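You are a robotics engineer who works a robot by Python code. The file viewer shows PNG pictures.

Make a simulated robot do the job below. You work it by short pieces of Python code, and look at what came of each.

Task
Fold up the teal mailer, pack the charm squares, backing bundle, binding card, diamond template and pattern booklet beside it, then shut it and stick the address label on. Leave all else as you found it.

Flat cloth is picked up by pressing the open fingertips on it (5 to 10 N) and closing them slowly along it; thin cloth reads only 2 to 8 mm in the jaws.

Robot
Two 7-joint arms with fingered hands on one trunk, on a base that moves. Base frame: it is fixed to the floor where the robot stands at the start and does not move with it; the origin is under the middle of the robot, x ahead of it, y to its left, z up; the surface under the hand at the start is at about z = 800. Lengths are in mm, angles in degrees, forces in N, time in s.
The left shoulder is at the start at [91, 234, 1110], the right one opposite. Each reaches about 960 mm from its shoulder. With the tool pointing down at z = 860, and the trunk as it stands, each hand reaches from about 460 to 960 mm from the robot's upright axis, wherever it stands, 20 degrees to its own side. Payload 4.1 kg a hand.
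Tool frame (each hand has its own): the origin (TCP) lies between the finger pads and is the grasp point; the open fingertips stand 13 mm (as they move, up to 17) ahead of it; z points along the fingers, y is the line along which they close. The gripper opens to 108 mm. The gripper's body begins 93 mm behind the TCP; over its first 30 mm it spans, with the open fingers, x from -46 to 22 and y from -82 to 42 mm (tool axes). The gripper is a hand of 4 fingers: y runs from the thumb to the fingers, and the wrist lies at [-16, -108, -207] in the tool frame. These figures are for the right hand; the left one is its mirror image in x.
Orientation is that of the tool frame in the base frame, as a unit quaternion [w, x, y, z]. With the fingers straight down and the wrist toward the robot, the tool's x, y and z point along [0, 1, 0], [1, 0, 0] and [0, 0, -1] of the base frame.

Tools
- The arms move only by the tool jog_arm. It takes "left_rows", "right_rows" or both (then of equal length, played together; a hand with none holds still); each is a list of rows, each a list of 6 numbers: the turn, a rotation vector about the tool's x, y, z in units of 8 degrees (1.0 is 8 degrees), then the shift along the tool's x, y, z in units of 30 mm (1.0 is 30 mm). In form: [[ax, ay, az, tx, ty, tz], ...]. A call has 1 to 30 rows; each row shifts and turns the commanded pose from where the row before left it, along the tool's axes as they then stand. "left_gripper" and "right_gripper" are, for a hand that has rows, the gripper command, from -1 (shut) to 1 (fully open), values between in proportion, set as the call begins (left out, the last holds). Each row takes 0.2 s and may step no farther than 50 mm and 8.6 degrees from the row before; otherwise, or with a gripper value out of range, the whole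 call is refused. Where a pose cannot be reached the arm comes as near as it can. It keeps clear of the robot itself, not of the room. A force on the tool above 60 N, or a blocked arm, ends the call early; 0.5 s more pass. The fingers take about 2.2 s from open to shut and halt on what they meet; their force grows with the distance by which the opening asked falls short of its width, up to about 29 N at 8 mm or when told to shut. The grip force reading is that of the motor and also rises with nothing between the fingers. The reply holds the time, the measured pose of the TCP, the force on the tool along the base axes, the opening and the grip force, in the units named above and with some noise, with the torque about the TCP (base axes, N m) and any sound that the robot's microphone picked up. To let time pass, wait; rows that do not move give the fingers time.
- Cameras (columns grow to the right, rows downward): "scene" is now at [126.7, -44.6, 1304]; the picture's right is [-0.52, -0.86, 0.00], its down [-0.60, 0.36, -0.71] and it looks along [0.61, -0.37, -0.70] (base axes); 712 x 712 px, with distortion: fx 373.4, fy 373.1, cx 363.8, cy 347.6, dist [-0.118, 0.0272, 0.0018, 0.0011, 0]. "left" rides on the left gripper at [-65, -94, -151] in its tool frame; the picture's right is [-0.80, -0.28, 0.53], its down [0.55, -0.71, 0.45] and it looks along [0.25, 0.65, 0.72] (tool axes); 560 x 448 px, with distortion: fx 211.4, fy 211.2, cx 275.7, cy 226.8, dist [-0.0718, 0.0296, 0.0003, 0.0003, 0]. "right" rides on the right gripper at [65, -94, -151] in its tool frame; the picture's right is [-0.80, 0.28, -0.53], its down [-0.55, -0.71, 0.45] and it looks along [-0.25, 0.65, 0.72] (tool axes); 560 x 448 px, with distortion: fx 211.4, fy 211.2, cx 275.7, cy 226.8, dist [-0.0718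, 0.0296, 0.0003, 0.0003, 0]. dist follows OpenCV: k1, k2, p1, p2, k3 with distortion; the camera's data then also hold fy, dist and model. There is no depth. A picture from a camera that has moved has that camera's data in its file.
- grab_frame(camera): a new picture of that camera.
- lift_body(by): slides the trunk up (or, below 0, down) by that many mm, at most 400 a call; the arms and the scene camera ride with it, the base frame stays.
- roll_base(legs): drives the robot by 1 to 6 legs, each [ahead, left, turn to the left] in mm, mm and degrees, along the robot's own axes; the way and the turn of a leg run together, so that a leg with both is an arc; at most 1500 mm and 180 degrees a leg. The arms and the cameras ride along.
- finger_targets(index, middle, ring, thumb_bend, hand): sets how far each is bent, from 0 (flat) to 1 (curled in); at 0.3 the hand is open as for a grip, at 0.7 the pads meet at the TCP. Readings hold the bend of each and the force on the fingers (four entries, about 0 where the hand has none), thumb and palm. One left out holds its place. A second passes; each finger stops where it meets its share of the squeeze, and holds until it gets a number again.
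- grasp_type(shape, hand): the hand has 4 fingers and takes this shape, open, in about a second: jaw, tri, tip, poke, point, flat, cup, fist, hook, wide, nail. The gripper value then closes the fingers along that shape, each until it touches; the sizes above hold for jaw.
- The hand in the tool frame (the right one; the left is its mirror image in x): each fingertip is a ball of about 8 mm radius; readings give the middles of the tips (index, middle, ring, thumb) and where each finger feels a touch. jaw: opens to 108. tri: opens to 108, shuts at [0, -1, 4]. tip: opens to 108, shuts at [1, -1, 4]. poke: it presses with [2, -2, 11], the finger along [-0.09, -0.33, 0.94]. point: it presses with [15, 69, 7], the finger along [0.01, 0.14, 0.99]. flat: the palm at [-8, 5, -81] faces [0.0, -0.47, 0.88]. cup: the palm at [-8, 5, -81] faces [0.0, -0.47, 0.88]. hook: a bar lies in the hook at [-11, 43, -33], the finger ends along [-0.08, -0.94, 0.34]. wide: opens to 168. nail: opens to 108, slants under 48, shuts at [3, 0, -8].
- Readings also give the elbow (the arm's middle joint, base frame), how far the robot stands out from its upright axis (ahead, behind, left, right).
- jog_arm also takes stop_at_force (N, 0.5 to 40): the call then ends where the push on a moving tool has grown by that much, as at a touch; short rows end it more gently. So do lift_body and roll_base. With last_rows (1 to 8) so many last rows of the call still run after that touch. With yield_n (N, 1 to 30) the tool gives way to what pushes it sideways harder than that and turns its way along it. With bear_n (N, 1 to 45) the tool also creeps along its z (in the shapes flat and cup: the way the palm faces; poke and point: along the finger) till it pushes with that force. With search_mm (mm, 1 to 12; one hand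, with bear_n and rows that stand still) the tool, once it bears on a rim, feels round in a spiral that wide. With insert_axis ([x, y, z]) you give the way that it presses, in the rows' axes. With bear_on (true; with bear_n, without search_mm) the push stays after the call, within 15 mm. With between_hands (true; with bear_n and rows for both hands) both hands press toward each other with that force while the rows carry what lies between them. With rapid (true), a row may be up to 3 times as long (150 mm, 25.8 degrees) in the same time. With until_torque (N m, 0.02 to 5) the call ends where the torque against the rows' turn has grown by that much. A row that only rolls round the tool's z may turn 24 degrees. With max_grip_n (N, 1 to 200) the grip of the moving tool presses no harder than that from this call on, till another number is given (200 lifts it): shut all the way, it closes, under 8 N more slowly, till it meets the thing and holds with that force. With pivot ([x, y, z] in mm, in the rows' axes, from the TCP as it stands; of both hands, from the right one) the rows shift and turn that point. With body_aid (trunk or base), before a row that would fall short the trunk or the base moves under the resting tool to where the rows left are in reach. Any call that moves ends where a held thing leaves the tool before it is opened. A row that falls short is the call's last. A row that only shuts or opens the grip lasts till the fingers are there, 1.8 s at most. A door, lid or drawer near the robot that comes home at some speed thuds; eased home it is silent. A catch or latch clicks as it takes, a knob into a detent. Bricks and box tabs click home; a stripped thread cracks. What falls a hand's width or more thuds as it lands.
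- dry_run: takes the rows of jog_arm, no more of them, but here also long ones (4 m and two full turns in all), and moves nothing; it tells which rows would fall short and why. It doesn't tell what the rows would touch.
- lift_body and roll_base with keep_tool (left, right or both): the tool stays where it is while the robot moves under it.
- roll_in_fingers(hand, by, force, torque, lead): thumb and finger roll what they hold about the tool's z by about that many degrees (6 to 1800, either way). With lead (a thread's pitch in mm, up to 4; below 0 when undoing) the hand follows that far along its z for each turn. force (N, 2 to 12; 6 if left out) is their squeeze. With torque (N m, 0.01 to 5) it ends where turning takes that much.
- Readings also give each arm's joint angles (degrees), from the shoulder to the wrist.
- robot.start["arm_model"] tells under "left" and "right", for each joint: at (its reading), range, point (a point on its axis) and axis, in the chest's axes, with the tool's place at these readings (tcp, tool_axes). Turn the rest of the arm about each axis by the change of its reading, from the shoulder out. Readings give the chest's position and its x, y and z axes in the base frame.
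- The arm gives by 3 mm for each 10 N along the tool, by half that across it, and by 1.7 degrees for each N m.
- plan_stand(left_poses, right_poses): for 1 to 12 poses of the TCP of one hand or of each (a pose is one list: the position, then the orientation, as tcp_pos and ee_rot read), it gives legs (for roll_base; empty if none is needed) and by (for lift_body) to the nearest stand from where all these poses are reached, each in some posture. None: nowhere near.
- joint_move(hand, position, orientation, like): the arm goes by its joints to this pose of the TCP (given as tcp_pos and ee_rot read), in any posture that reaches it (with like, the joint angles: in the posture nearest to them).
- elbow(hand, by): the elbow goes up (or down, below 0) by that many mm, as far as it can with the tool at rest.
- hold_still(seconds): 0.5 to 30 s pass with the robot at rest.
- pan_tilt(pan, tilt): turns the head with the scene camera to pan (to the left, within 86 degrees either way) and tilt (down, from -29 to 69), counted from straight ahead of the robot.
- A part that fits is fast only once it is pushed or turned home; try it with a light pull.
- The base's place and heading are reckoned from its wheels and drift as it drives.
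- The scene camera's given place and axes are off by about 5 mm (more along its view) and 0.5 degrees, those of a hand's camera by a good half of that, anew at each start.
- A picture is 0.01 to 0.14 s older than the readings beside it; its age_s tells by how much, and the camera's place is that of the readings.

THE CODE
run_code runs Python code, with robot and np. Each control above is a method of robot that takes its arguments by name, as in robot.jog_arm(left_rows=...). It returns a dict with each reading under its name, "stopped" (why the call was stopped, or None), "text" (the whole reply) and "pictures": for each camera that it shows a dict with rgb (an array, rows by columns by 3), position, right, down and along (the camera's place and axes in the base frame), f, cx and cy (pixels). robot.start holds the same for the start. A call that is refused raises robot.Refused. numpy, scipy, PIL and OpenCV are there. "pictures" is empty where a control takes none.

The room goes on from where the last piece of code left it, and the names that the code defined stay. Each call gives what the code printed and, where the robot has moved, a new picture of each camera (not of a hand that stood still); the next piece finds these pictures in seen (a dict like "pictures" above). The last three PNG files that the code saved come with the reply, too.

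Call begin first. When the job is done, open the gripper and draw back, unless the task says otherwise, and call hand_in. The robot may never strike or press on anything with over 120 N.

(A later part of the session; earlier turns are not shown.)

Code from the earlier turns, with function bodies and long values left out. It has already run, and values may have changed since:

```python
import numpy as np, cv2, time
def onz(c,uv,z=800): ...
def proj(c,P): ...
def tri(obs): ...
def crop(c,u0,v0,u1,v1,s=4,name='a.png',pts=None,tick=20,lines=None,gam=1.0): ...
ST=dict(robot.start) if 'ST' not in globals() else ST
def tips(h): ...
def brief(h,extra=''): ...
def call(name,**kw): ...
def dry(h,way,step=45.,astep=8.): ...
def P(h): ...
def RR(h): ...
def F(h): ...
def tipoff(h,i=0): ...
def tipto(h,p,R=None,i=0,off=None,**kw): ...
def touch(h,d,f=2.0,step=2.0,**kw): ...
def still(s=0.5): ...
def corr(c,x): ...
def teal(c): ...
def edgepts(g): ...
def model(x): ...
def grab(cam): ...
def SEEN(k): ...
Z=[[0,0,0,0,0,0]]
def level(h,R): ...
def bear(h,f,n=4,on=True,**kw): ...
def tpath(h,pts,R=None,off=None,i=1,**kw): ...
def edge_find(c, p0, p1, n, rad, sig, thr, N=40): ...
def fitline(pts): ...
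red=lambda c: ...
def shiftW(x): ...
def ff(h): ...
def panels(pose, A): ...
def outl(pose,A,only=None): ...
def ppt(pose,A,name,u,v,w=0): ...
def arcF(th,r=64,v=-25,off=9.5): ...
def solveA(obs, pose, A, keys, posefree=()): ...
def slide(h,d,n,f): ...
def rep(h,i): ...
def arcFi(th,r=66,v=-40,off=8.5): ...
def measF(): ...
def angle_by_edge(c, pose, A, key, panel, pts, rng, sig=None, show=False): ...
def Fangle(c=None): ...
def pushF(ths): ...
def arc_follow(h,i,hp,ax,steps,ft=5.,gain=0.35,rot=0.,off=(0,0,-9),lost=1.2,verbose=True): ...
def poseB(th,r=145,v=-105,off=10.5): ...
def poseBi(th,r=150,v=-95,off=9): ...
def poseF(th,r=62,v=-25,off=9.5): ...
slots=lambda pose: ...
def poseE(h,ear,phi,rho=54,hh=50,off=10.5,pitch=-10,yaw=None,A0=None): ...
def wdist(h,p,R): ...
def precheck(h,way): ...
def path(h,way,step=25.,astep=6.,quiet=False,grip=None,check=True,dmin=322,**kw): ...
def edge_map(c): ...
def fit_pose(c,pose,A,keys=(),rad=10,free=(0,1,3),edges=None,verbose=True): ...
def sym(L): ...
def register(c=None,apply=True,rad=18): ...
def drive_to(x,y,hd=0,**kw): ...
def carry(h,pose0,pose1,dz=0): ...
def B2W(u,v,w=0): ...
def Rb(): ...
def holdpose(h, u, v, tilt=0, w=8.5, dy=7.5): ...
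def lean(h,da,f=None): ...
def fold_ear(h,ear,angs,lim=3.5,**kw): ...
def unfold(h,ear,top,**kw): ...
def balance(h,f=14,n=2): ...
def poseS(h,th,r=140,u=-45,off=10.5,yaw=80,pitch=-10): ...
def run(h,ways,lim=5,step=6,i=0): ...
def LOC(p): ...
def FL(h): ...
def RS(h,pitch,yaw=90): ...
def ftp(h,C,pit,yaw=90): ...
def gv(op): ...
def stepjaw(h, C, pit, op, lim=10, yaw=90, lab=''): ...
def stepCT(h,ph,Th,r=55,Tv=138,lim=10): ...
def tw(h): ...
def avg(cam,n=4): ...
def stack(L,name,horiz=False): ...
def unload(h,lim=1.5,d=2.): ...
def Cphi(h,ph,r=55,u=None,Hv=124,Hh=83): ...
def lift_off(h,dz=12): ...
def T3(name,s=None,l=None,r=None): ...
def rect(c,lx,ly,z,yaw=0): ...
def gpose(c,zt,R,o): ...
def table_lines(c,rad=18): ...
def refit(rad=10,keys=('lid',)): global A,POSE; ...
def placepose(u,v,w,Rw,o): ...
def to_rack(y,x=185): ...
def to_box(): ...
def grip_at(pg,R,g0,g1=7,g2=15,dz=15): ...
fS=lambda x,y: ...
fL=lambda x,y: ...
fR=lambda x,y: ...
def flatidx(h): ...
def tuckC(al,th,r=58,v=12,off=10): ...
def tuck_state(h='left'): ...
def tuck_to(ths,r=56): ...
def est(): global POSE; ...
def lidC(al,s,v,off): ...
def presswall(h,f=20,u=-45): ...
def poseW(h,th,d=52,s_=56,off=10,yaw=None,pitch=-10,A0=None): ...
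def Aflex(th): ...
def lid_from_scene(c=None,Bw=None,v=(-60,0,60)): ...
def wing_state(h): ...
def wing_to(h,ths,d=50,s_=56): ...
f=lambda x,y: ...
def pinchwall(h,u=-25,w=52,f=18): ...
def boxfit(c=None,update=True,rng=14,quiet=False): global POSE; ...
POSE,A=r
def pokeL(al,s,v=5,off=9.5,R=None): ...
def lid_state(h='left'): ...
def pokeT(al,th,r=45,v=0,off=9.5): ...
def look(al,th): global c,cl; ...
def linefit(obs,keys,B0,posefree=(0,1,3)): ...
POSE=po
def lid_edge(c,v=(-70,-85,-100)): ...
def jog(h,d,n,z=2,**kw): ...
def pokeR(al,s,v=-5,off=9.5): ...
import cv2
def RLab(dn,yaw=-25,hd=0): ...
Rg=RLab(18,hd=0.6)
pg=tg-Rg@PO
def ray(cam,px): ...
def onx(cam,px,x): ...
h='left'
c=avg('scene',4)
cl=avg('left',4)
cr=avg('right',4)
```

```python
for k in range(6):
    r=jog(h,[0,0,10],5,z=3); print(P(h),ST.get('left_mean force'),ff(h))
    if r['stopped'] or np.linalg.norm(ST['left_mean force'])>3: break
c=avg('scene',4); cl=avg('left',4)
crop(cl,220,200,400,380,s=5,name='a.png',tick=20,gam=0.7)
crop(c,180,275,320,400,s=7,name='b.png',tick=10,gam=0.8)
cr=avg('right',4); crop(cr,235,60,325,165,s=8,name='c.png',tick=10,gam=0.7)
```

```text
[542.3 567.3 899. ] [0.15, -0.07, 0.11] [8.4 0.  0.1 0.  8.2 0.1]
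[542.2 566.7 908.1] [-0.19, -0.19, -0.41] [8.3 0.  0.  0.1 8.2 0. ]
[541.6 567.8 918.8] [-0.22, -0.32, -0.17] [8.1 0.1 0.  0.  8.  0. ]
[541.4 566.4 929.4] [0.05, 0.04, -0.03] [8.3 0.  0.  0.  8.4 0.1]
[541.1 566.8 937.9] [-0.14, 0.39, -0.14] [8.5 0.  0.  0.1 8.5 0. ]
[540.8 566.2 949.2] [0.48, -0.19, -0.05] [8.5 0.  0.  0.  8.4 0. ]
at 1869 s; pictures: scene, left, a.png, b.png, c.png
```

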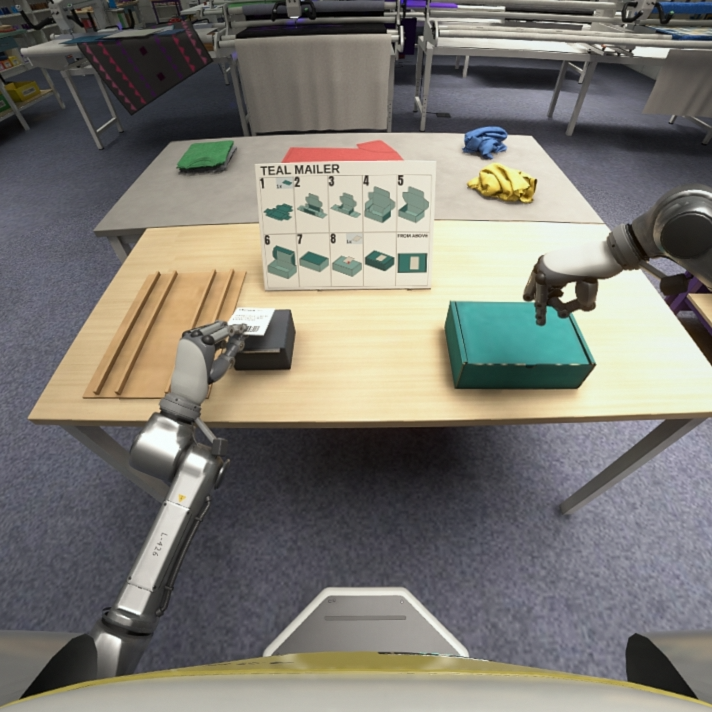

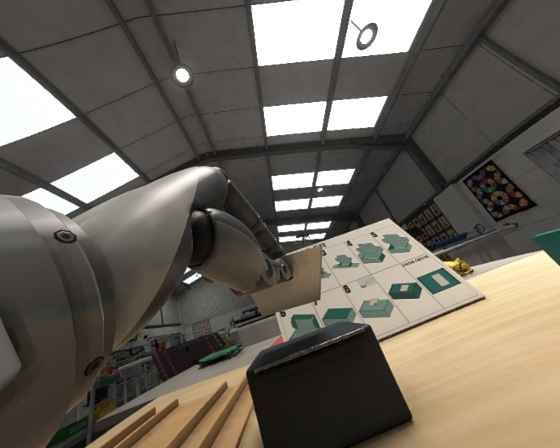

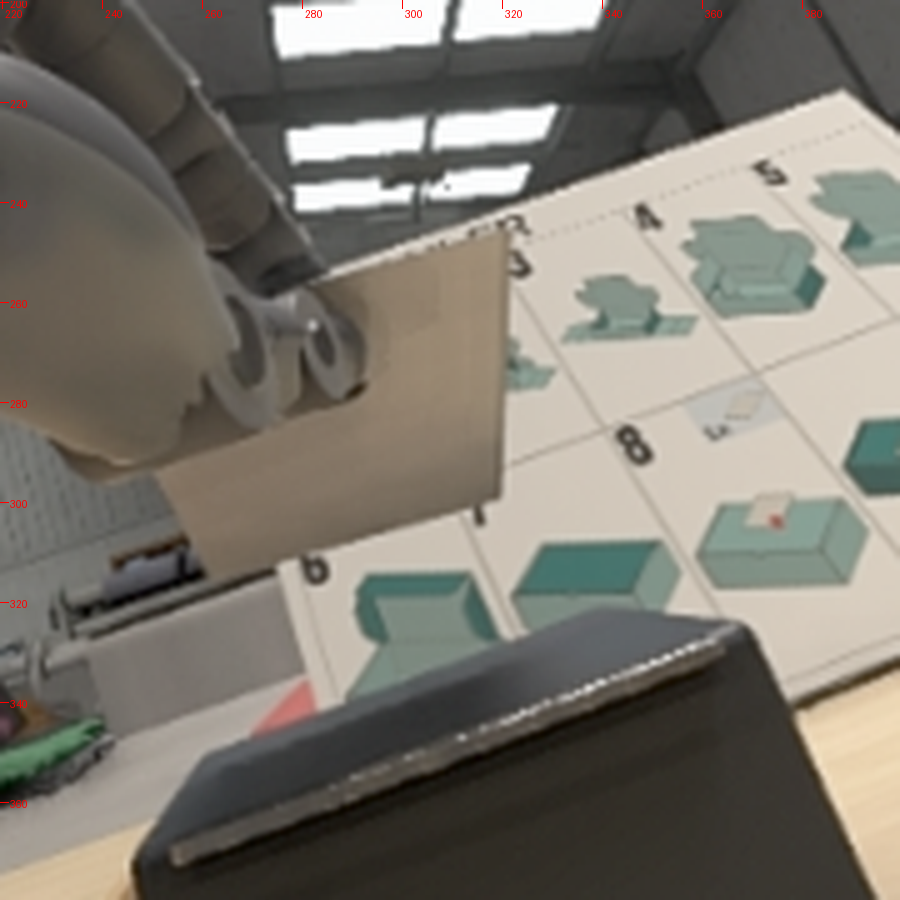

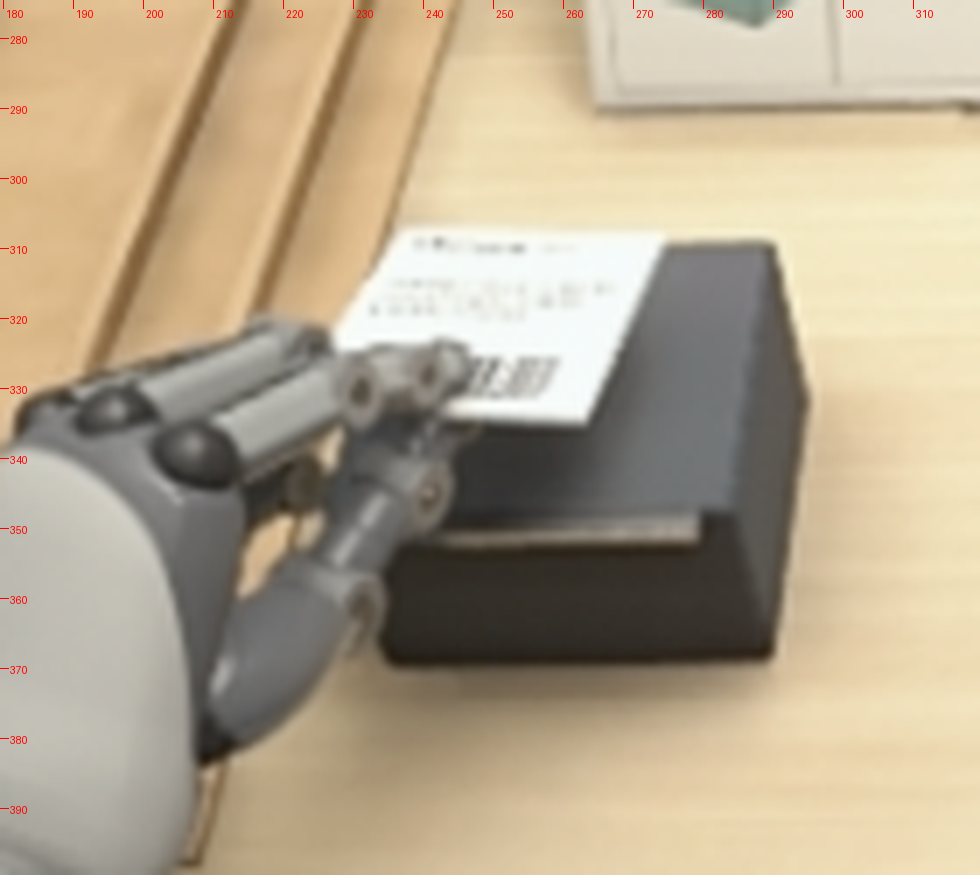

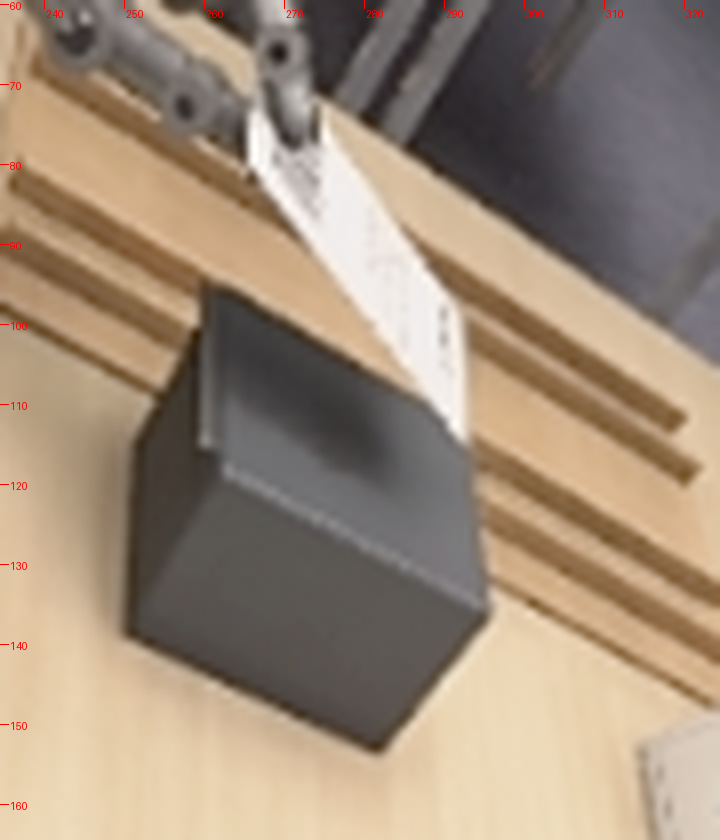

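```python
def cL(px): return (px[0]+3.0,px[1]+4.0)
q={'FR':[(c,(263.2,335)),(cl,cL((321.2,245.5))),(cr,(265.3,79.5))],
'BR':[(c,(274.8,307.8)),(cl,cL((319.8,298.6))),(cr,(293,115.5))],
'BL':[(c,(236.3,306.8)),(cl,cL((261.2,316.8))),(cr,(292.3,98.5))]}
Q={k:tri(o) for k,o in q.items()}; print(Q)
FR,BR,BL=[Q[k][0] for k in['FR','BR','BL']]
eu=BR-FR; ev=BL-BR; print(np.linalg.norm(eu),np.linalg.norm(ev),np.degrees(np.arcsin(eu[2]/np.linalg.norm(eu))),np.degrees(np.arcsin(ev[2]/np.linalg.norm(ev))),np.degrees(np.arctan2(eu[1],eu[0])),np.degrees(np.arctan2(-ev[0],ev[1])))
print(tips(h))
```

```text
{'FR': (array([ 652.7,  664.1, 1520.8]), [561.0, 1138.8, 695.4]), 'BR': (array([ 350.4,  361.8, 1218.5]), [323.6, 393.7, 338.4]), 'BL': (array([ 352.5,  363.9, 1220.6]), [323.7, 399.4, 343.3])}
523.5634555969992 3.6460014936474496 -35.264389682754675 35.26438968275612 -135.00000000000003 -45.0
[[544.7 562.5 952.9]
 [489.4 600.4 964.2]
 [489.2 620.2 961.6]
 [540.5 564.9 941.9]]
at 1869 s; pictures: none, as the robot has not moved
```

```python
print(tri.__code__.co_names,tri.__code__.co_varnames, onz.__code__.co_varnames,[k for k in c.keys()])
def ray(cam,px):
    k=np.array([[cam['f'],0,cam['cx']],[0,cam.get('fy',cam['f']),cam['cy']],[0,0,1]])
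    u=cv2.undistortPointsIter(np.array([[px]],float),k,np.array(cam['dist'],float),None,None,(cv2.TERM_CRITERIA_COUNT,30,0))[0,0]
    d=np.array(cam['right'])*u[0]+np.array(cam['down'])*u[1]+np.array(cam['along'])
    return np.array(cam['position'],float),d/np.linalg.norm(d)
Q={k:tri(o) for k,o in q.items()}; print(Q)
FR,BR,BL=[Q[k][0] for k in['FR','BR','BL']]
eu=BR-FR; ev=BL-BR; print(np.linalg.norm(eu),np.linalg.norm(ev),np.degrees(np.arcsin(eu[2]/np.linalg.norm(eu))),np.degrees(np.arcsin(ev[2]/np.linalg.norm(ev))),np.degrees(np.arctan2(eu[1],eu[0])),np.degrees(np.arctan2(-ev[0],ev[1])))
print(onz(c,proj(c,np.array([[600,500,850.]]))[0],850))
```

```text
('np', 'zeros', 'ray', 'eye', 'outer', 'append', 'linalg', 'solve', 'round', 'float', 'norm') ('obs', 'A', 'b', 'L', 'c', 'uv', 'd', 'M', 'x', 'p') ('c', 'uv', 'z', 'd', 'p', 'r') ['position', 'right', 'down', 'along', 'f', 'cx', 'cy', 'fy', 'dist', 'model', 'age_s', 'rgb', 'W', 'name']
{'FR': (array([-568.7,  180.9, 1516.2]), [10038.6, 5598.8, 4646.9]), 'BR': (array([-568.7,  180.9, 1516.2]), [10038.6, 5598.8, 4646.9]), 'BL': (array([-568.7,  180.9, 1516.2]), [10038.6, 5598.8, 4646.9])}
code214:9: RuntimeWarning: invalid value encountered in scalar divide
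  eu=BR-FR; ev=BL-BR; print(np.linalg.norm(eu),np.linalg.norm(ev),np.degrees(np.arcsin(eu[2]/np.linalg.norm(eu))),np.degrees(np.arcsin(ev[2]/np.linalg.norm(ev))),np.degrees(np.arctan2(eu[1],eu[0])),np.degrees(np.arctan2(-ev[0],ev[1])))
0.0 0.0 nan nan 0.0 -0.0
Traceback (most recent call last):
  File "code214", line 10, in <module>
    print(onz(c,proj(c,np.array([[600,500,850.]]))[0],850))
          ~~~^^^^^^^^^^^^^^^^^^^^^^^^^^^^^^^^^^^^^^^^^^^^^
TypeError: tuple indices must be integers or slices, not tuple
at 1869 s; pictures: none, as the robot has not moved
```

```python
def ray(cam,px):
    k=np.array([[cam['f'],0,cam['cx']],[0,cam.get('fy',cam['f']),cam['cy']],[0,0,1]])
    u=cv2.undistortPointsIter(np.array(px,float).reshape(-1,1,2),k,np.array(cam['dist'],float),None,None,(cv2.TERM_CRITERIA_COUNT,30,0))[:,0]
    d=np.outer(u[:,0],cam['right'])+np.outer(u[:,1],cam['down'])+np.array(cam['along'])
    return d/np.linalg.norm(d,axis=1)[:,None]
print(onz(c,proj(c,np.array([[600,500,850.]]))[0],850))
Q={k:tri(o) for k,o in q.items()}; print(Q)
FR,BR,BL=[Q[k][0] for k in['FR','BR','BL']]
eu=BR-FR; ev=BL-BR; print(np.linalg.norm(eu),np.linalg.norm(ev),np.degrees(np.arcsin(eu[2]/np.linalg.norm(eu))),np.degrees(np.arcsin(ev[2]/np.linalg.norm(ev))),np.degrees(np.arctan2(eu[1],eu[0])),np.degrees(np.arctan2(-ev[0],ev[1])))
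```

```text
[600. 500. 850.]
{'FR': (array([531.6, 525.2, 947. ]), [0.4, 0.4, 0.5]), 'BR': (array([638.4, 527.4, 907.2]), [1.7, 1.6, 1.0]), 'BL': (array([638.4, 605. , 911.8]), [1.9, 2.8, 1.6])}
113.98642469589902 77.70851673385636 -20.459395925978946 3.4078015253004335 1.193537050486488 -0.019248946114163897
at 1869 s; pictures: none, as the robot has not moved
```

```python
h='left'
eu/=np.linalg.norm(eu); ev=ev-eu*(eu@ev); ev/=np.linalg.norm(ev); 
farmid=(BR+BL)/2; pinch=tips(h)[[0,3]].mean(0)
Lfar=RR(h).T@(farmid-P(h)); Leu=RR(h).T@eu; Lev=RR(h).T@ev
print(Lfar,(farmid-pinch)@eu,(farmid-pinch)@ev)
jog(h,[0,0,25],5,z=1)
drive_to(-42,-30)
c=avg('scene',4); boxfit(c,rng=16); boxfit(c); brief(h); print(P('right'))
crop(c,200,260,420,420,s=5,name='a.png',tick=10,gam=0.8,lines=outl(POSE,dict(A,lid=92),['F','lid']))
```

```text
[43.9 -7.6 95.5] 103.05444291002975 0.409409998587239
robot at [-45.7 -25.3] 0.1
box [593.8  44.4  -1. ] n 17 res 0.4
box [593.6  44.5  -0.9] n 17 res 0.3
L t=1874.0 p=[537.6 192.4 973.5] F=[ 0.2 -0.1 -0.1] w=0.0 ff=[8.  0.1 0.1 0.1 8.  0. ] J=[ -8  17 -14 115  -5   9  29] 
[ 515.1 -316.7  999.9]
at 1874 s; pictures: scene, right, left, a.png
```

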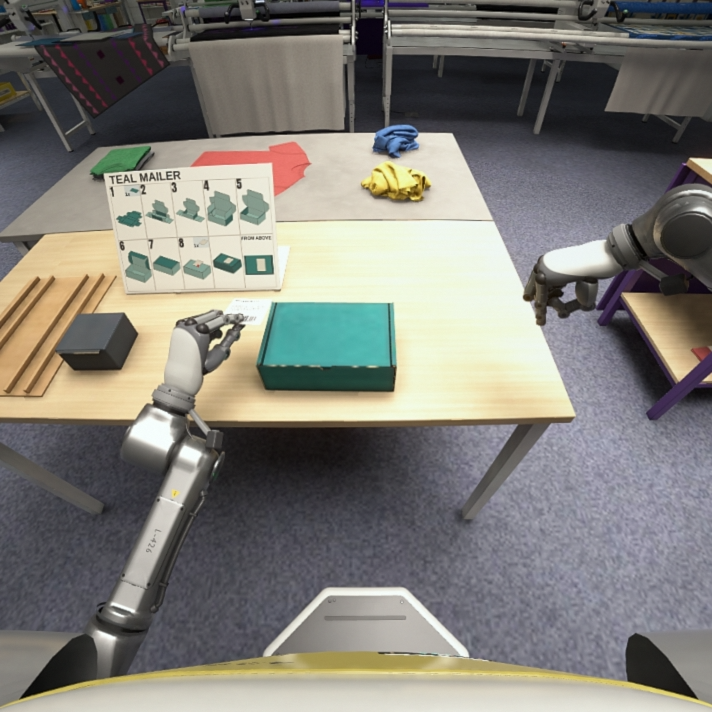

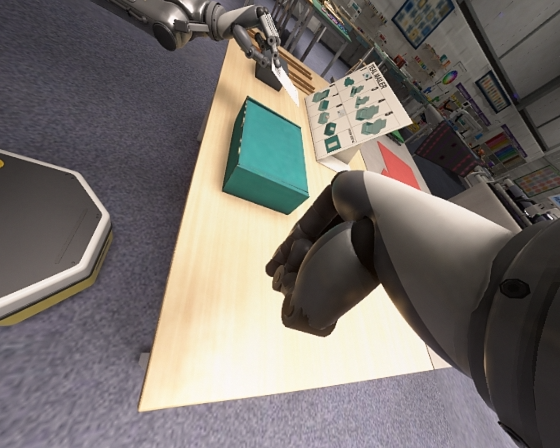

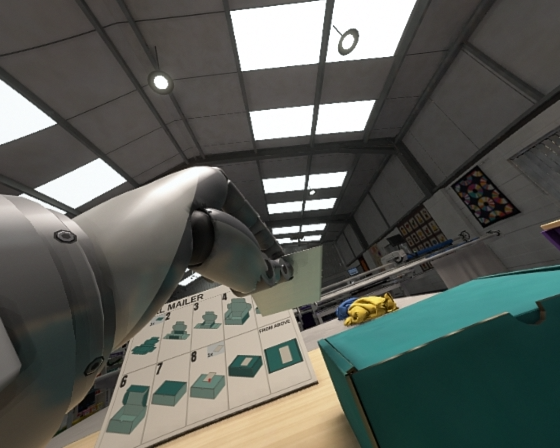

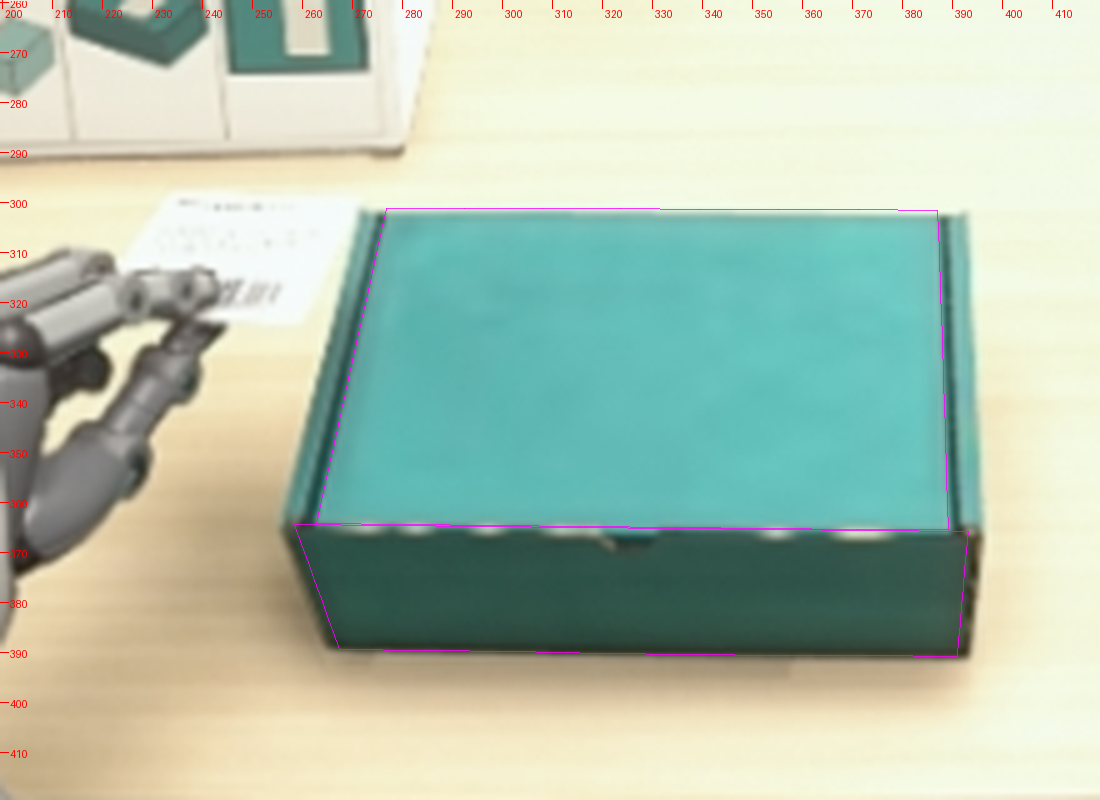

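```python
h='left'
def labpose(u,v,w,slope):
    a=np.radians(slope); E=Rb()@np.array([np.cos(a),0,-np.sin(a)]); V=Rb()@np.array([0,1.,0])
    R=np.column_stack([E,V,np.cross(E,V)])@np.column_stack([Leu,Lev,np.cross(Leu,Lev)]).T
    return B2W(u,v,w)-R@Lfar,R
p,R=labpose(56,-20,99,23)
print(p,wdist(h,p,R),dry(h,[(p+[0,0,20],R),(p,R),(p-[0,0,25],R)])['text'][:30])
path(h,[(p+[0,0,22],R),(p,R)],step=15,stop_at_force=3)
RRp=RS('right',0,80)
path('right',[(B2W(45,-130,190),RRp)],step=20,stop_at_force=3)
c=avg('scene',4); cl=avg('left',4); cr=avg('right',4)
def labpts():
    f=P('left')+RR('left')@Lfar; E=RR('left')@Leu; V=RR('left')@Lev
    return np.array([f+38*V,f-38*V,f-38*V-114*E,f+38*V-114*E,f+38*V])
tgt=np.array([B2W(u,v,w) for u,v,w in [(56,18,84),(56,-58,84),(-58,-58,79),(-58,18,79),(56,18,84)]])
crop(c,240,260,420,400,s=6,name='a.png',tick=10,gam=1.0,lines=[labpts(),tgt])
crop(cr,200,100,400,300,s=5,name='b.png',tick=20,gam=1.0,lines=[labpts(),tgt])
print(LOC(labpts()[0]),LOC(labpts()[1]))
```

```text
every row is in reach
left fingertips at the last pose, as now bent (base frame): [[313.0, -527.0, 924.0], [270.0, -474.0, 935.0], [275.0, -455.0, 932.0], [308.0, -525.0, 913.0]]
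[553.6  27.3 944.9] 468.33254920965953 every row is in reach
left fin
L t=1882.1 p=[554.3  27.  945.2] F=[ 1.2  0.3 -0.2] w=0.0 ff=[7.9 0.1 0.  0.  8.  0. ] J=[ -6  -3 -24 109  -2   5   9] err=[ 0.7 -0.3  0.3] 0.5deg
R t=1893.0 p=[637.5 -84.8 992.6] F=[-0.9  0.1 -0.3] w=0.0 ff=[0.1 0.1 0.  0.  0.1 0.1] J=[ 58  35 -39  93  80 -78 -22] err=[0.9 1.3 0.6] 0.3deg
[56.6 19.  99.8] [ 57.1 -57.   99.4]
at 1893 s; pictures: scene, right, left, a.png, b.png
```

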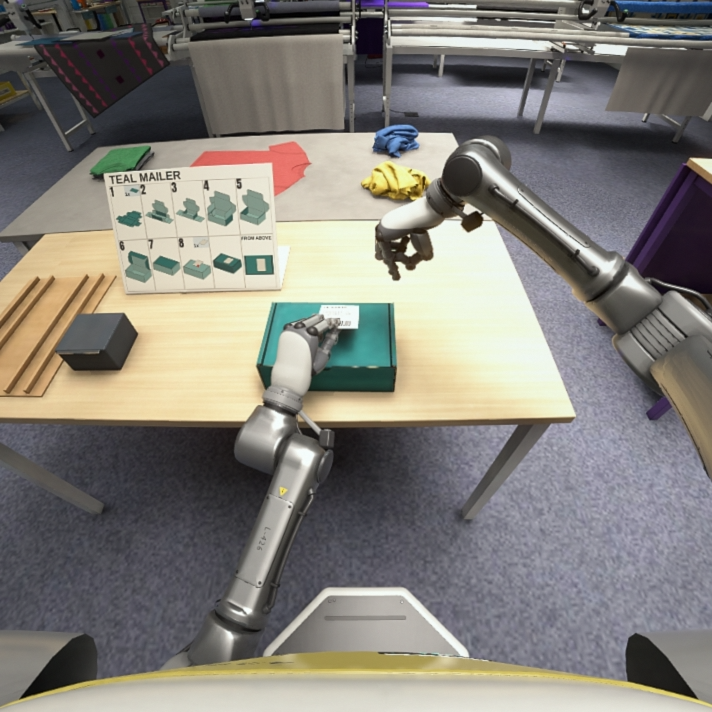

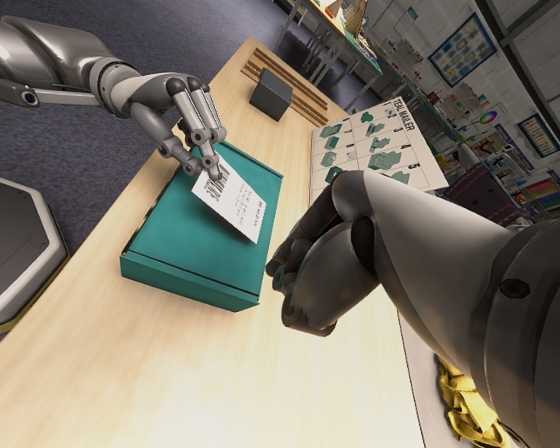

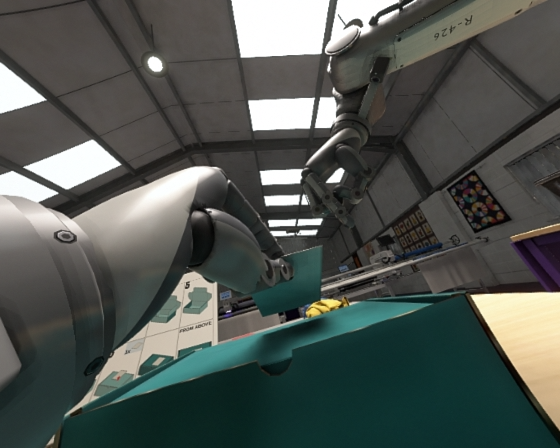

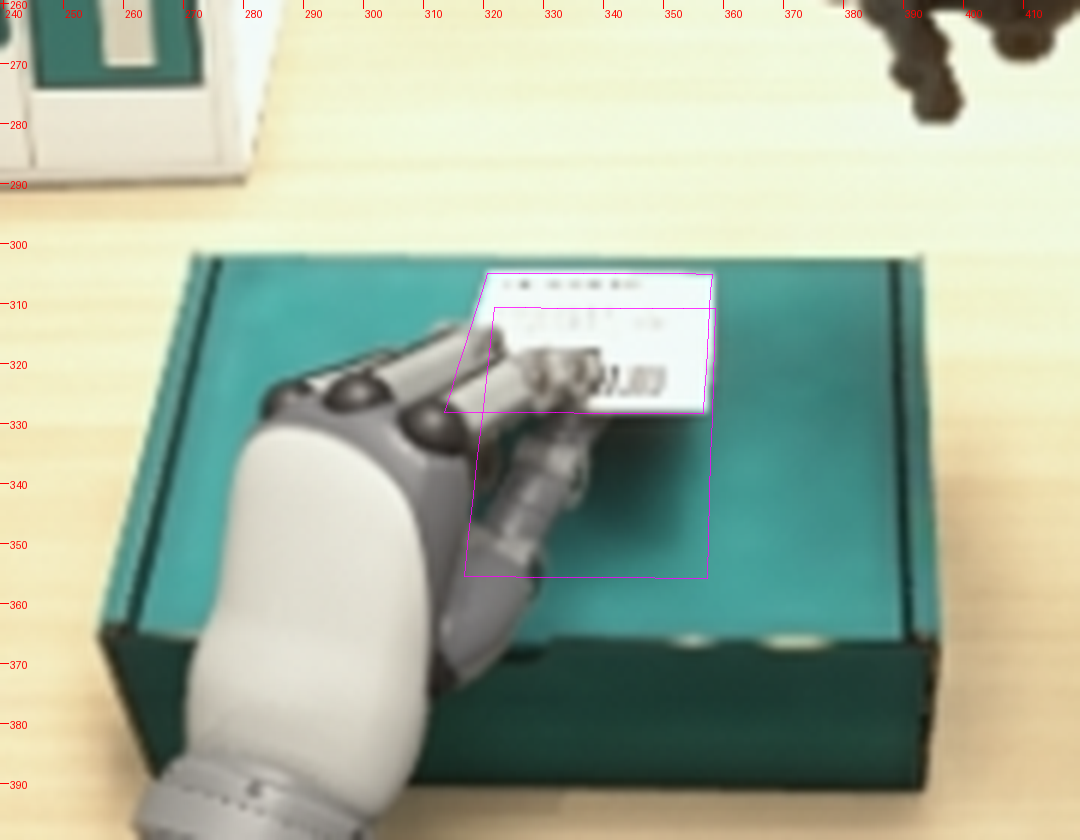

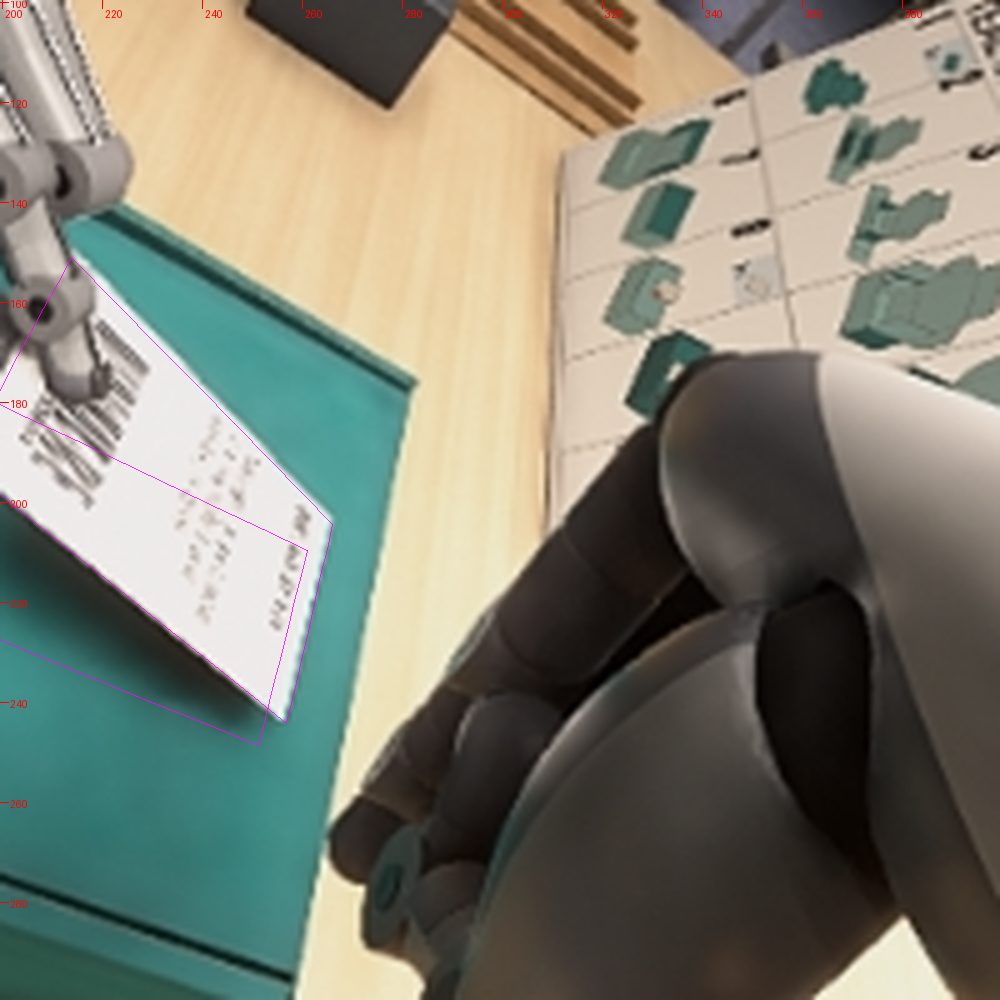

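```python
h='left'
r=jog(h,[-1.0,-1,-16],8,z=2,stop_at_force=3); print(LOC(labpts()[0]),LOC(labpts()[1]),ff(h),F(h))
r=jog(h,[-2.0,0,-6],4,z=2,stop_at_force=3); print(LOC(labpts()[0]),LOC(labpts()[1]),ff(h),F(h))
def ptR(u,v,w): return B2W(u,v,w)-RRp@tipoff('right',0),RRp
path('right',[ptR(47,-20,160),ptR(47,-20,112)],step=12,stop_at_force=3)
c=avg('scene',4); cl=avg('left',4); cr=avg('right',4)
crop(c,240,260,420,400,s=6,name='a.png',tick=10,gam=1.0,lines=[tgt])
crop(cl,220,220,400,380,s=5,name='b.png',tick=20,gam=0.7)
```

```text
[55.7 16.6 84.3] [ 55.3 -59.4  84. ] [7.9 0.  0.1 0.  8.  0.1] [0.3 0.6 0.3]
[53.9 15.1 77.5] [ 53.5 -60.9  77.3] [8.1 0.1 0.1 0.  8.  0. ] [-0.1  0.3  0.2]
R t=1903.3 p=[640.5  22.1 917.5] F=[ 0.8  0.  -0.9] w=0.0 ff=[0.1 0.  0.1 0.  0.1 0. ] J=[ 58  22 -46  83  71 -70 -22] err=[-1.  -0.1 -0.3] 0.1deg
at 1903 s; pictures: scene, right, left, a.png, b.png
```

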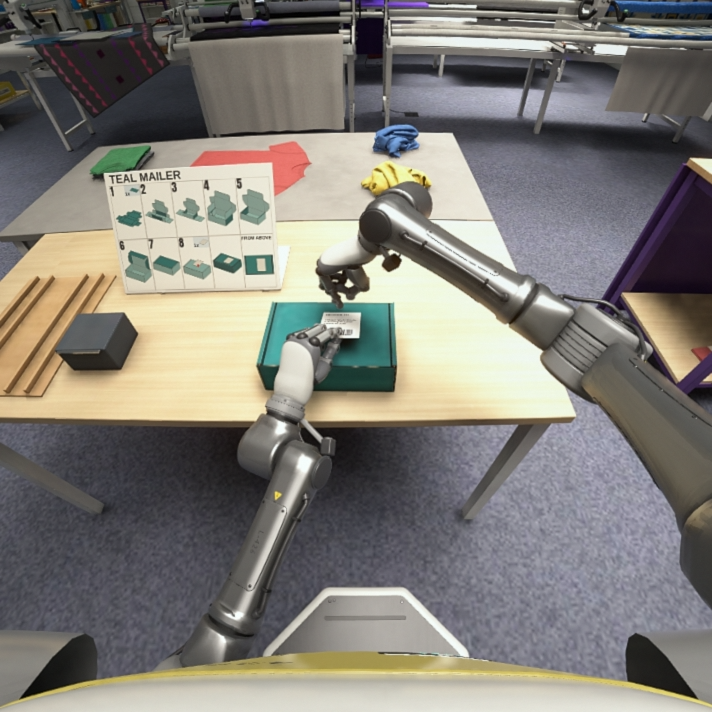

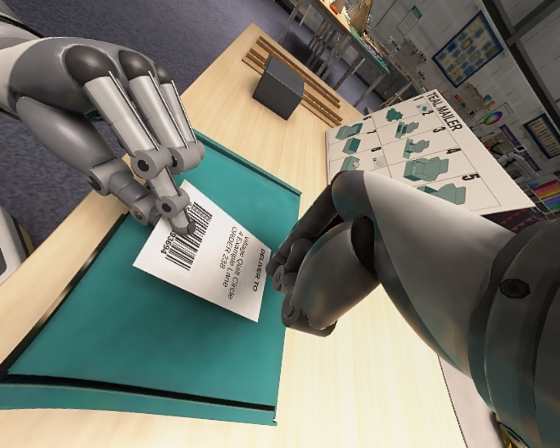

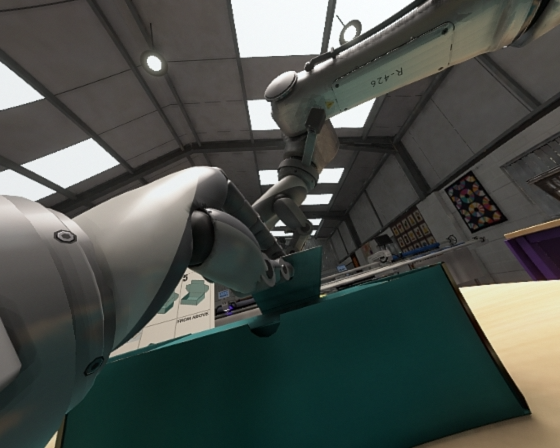

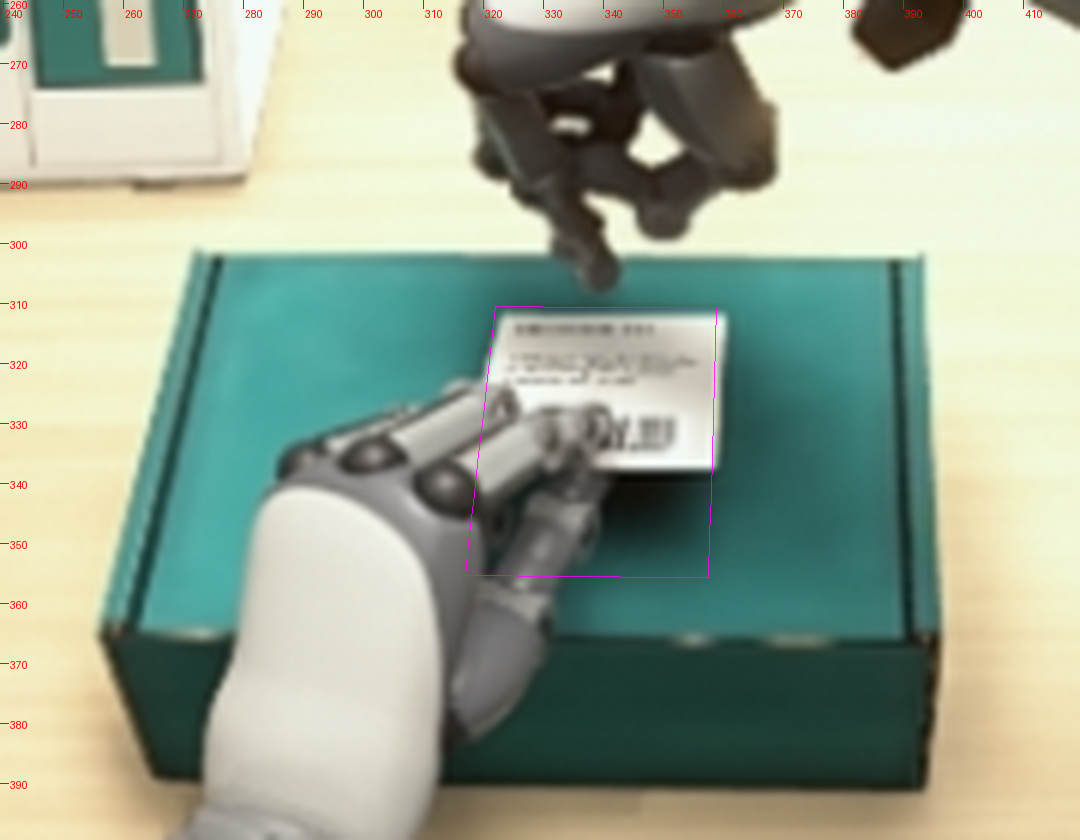

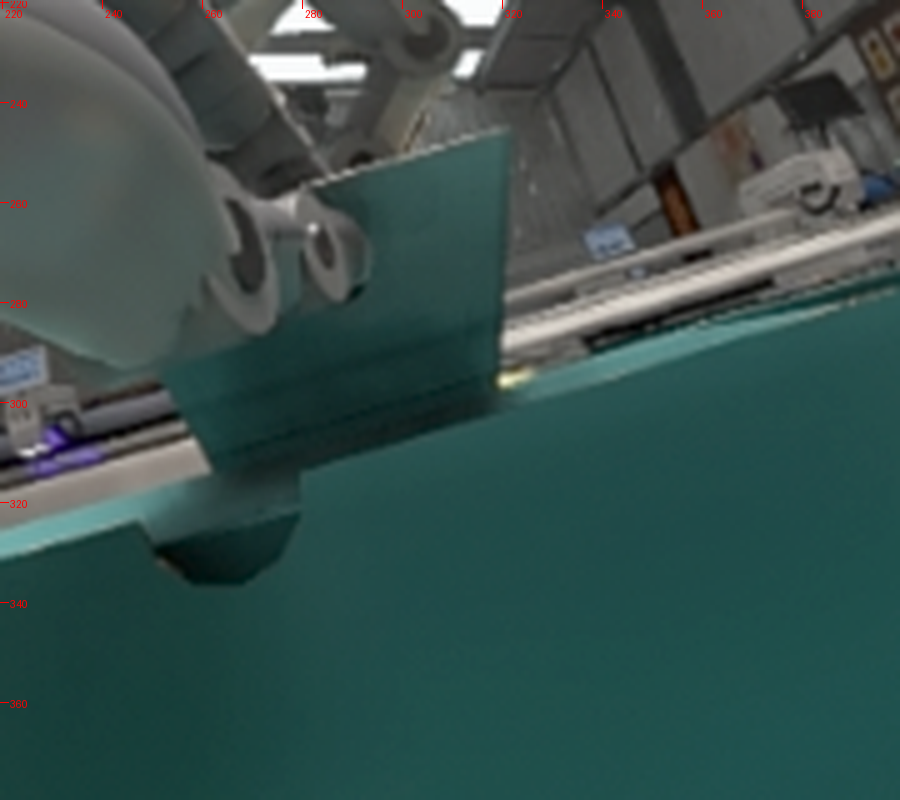

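```python
r=jog('right',[0,-1.5,-14],7,z=1,stop_at_force=2); print(LOC(tips('right')[0]),ff('right'))
bear('right',4,n=6,on=True); print(LOC(tips('right')[0]),ff('right'),tw('right')); brief('left')
c=avg('scene',3); cl=avg('left',3); cr=avg('right',3)
crop(cr,110,150,330,350,s=4,name='a.png',tick=20,gam=1.0)
crop(cl,220,220,400,380,s=5,name='b.png',tick=20,gam=0.7)
```

```text
[ 44.6 -21.6  97. ] [0.  0.  0.  0.1 0.  0.1]
R t=1906.7 p=[639.1  18.9 900.8] F=[1.  0.7 4. ] w=0.0 ff=[4.1 0.  0.  0.  0.  0. ] J=[ 57  21 -47  82  71 -69 -23] 
[ 43.8 -24.9  96.2] [4.1 0.  0.  0.  0.  0. ] [[4.4, 3.4, 11.9], None, None, None]
L t=1906.7 p=[550.2  25.3 921.7] F=[ 0.2 -0.5 -0.1] w=0.0 ff=[7.9 0.1 0.  0.  8.3 0. ] J=[ -6  -1 -25 108  10   6  -2]
at 1907 s; pictures: scene, right, a.png, b.png
```

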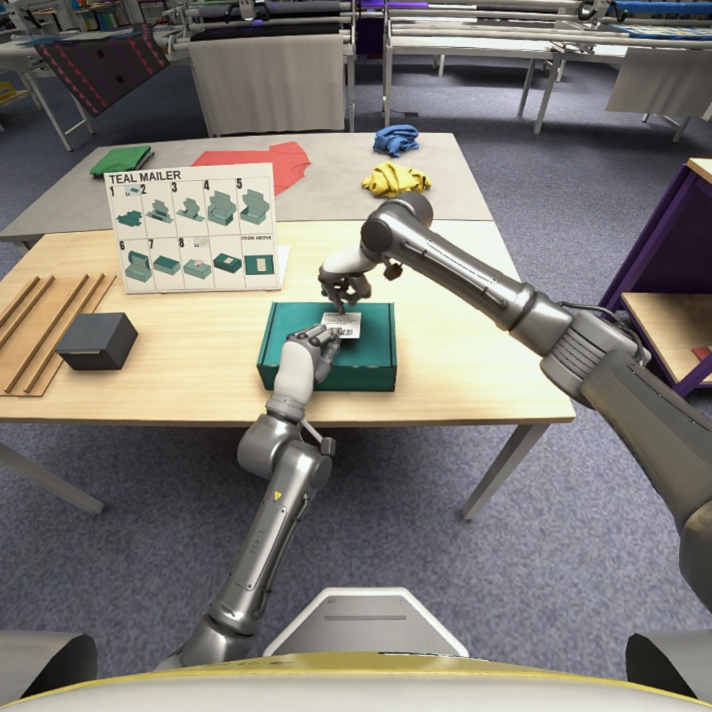

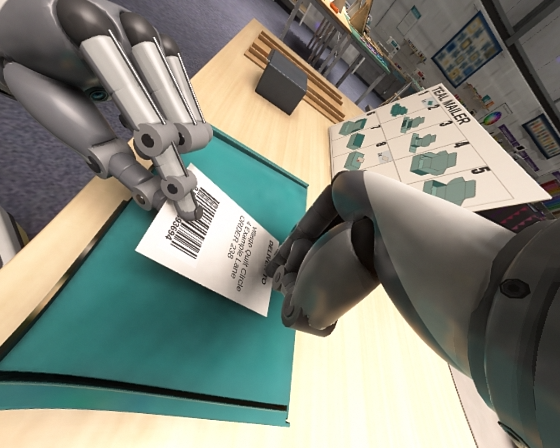

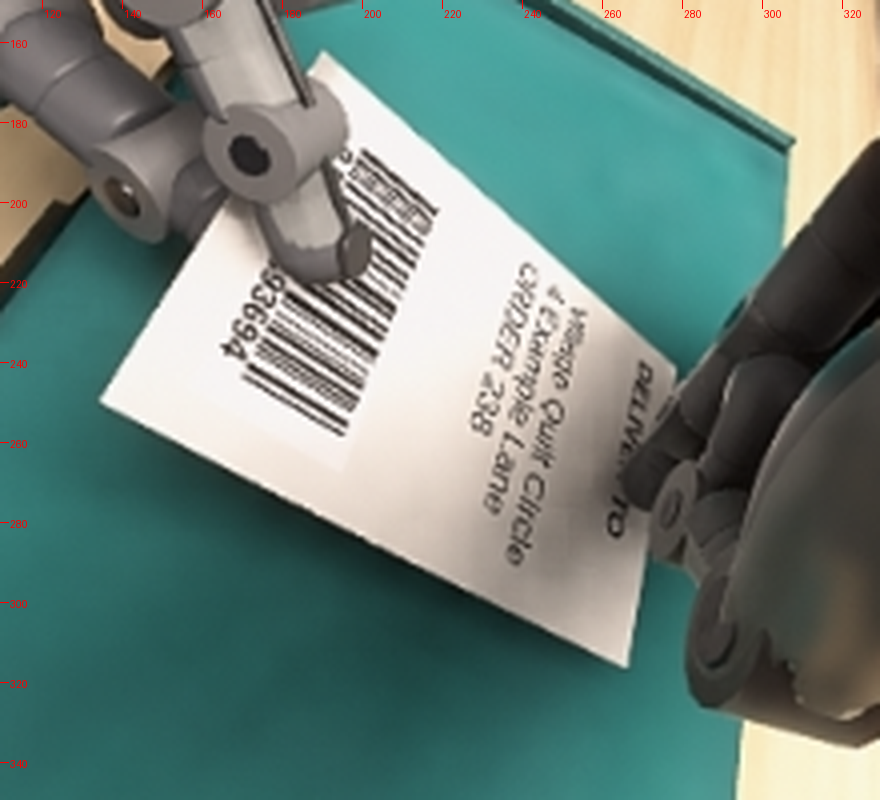

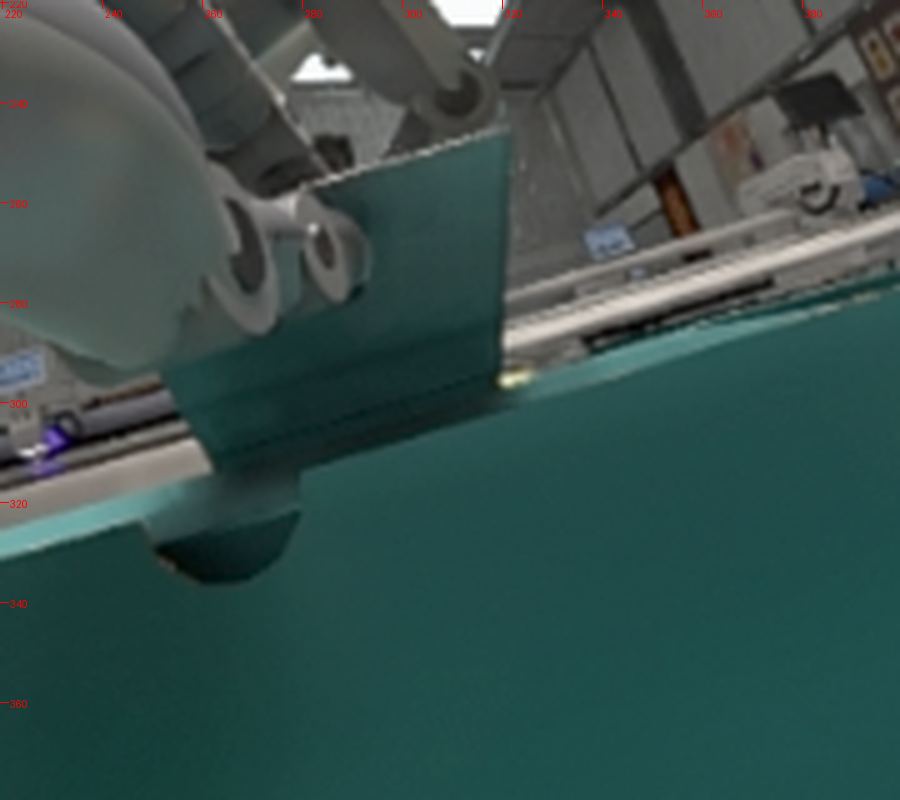

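```python
call('jog_arm',left_rows=Z*5,left_gripper=gv(12)); still(0.8); brief('left'); print(ff('right'),LOC(tips('right')[0]))
r=jog('left',[-30,0,0],10,z=2,stop_at_force=3); brief('left'); print(ff('right'),LOC(tips('right')[0]))
still(1.0); print(ff('right'),LOC(tips('right')[0]))
c=avg('scene',3); cl=avg('left',3); cr=avg('right',3)
crop(cr,110,150,330,350,s=4,name='a.png',tick=20,gam=1.0)
crop(c,240,260,420,400,s=6,name='b.png',tick=10,gam=1.0,lines=[tgt])
```

```text
L t=1910.6 p=[550.   24.7 923.7] F=[-0.7  0.9  0.7] w=13.7 ff=[0.1 0.  0.  0.  0.1 0.1] J=[ -6  -1 -25 108  10   6  -2] 
[1.2 0.1 0.  0.  0.1 0. ] [ 43.3 -31.5  95.6]
L t=1913.4 p=[519.7  23.6 924.6] F=[-0.   0.1 -0.7] w=13.0 ff=[0.1 0.1 0.  0.  0.  0.1] J=[-11  -1 -27 112   8   7  -2] 
[3.5 0.  0.  0.1 0.  0. ] [ 45.8 -23.7  91.1]
[6.8 0.  0.  0.  0.  0. ] [ 45.4 -21.8  91.9]
at 1914 s; pictures: scene, right, left, a.png, b.png
```

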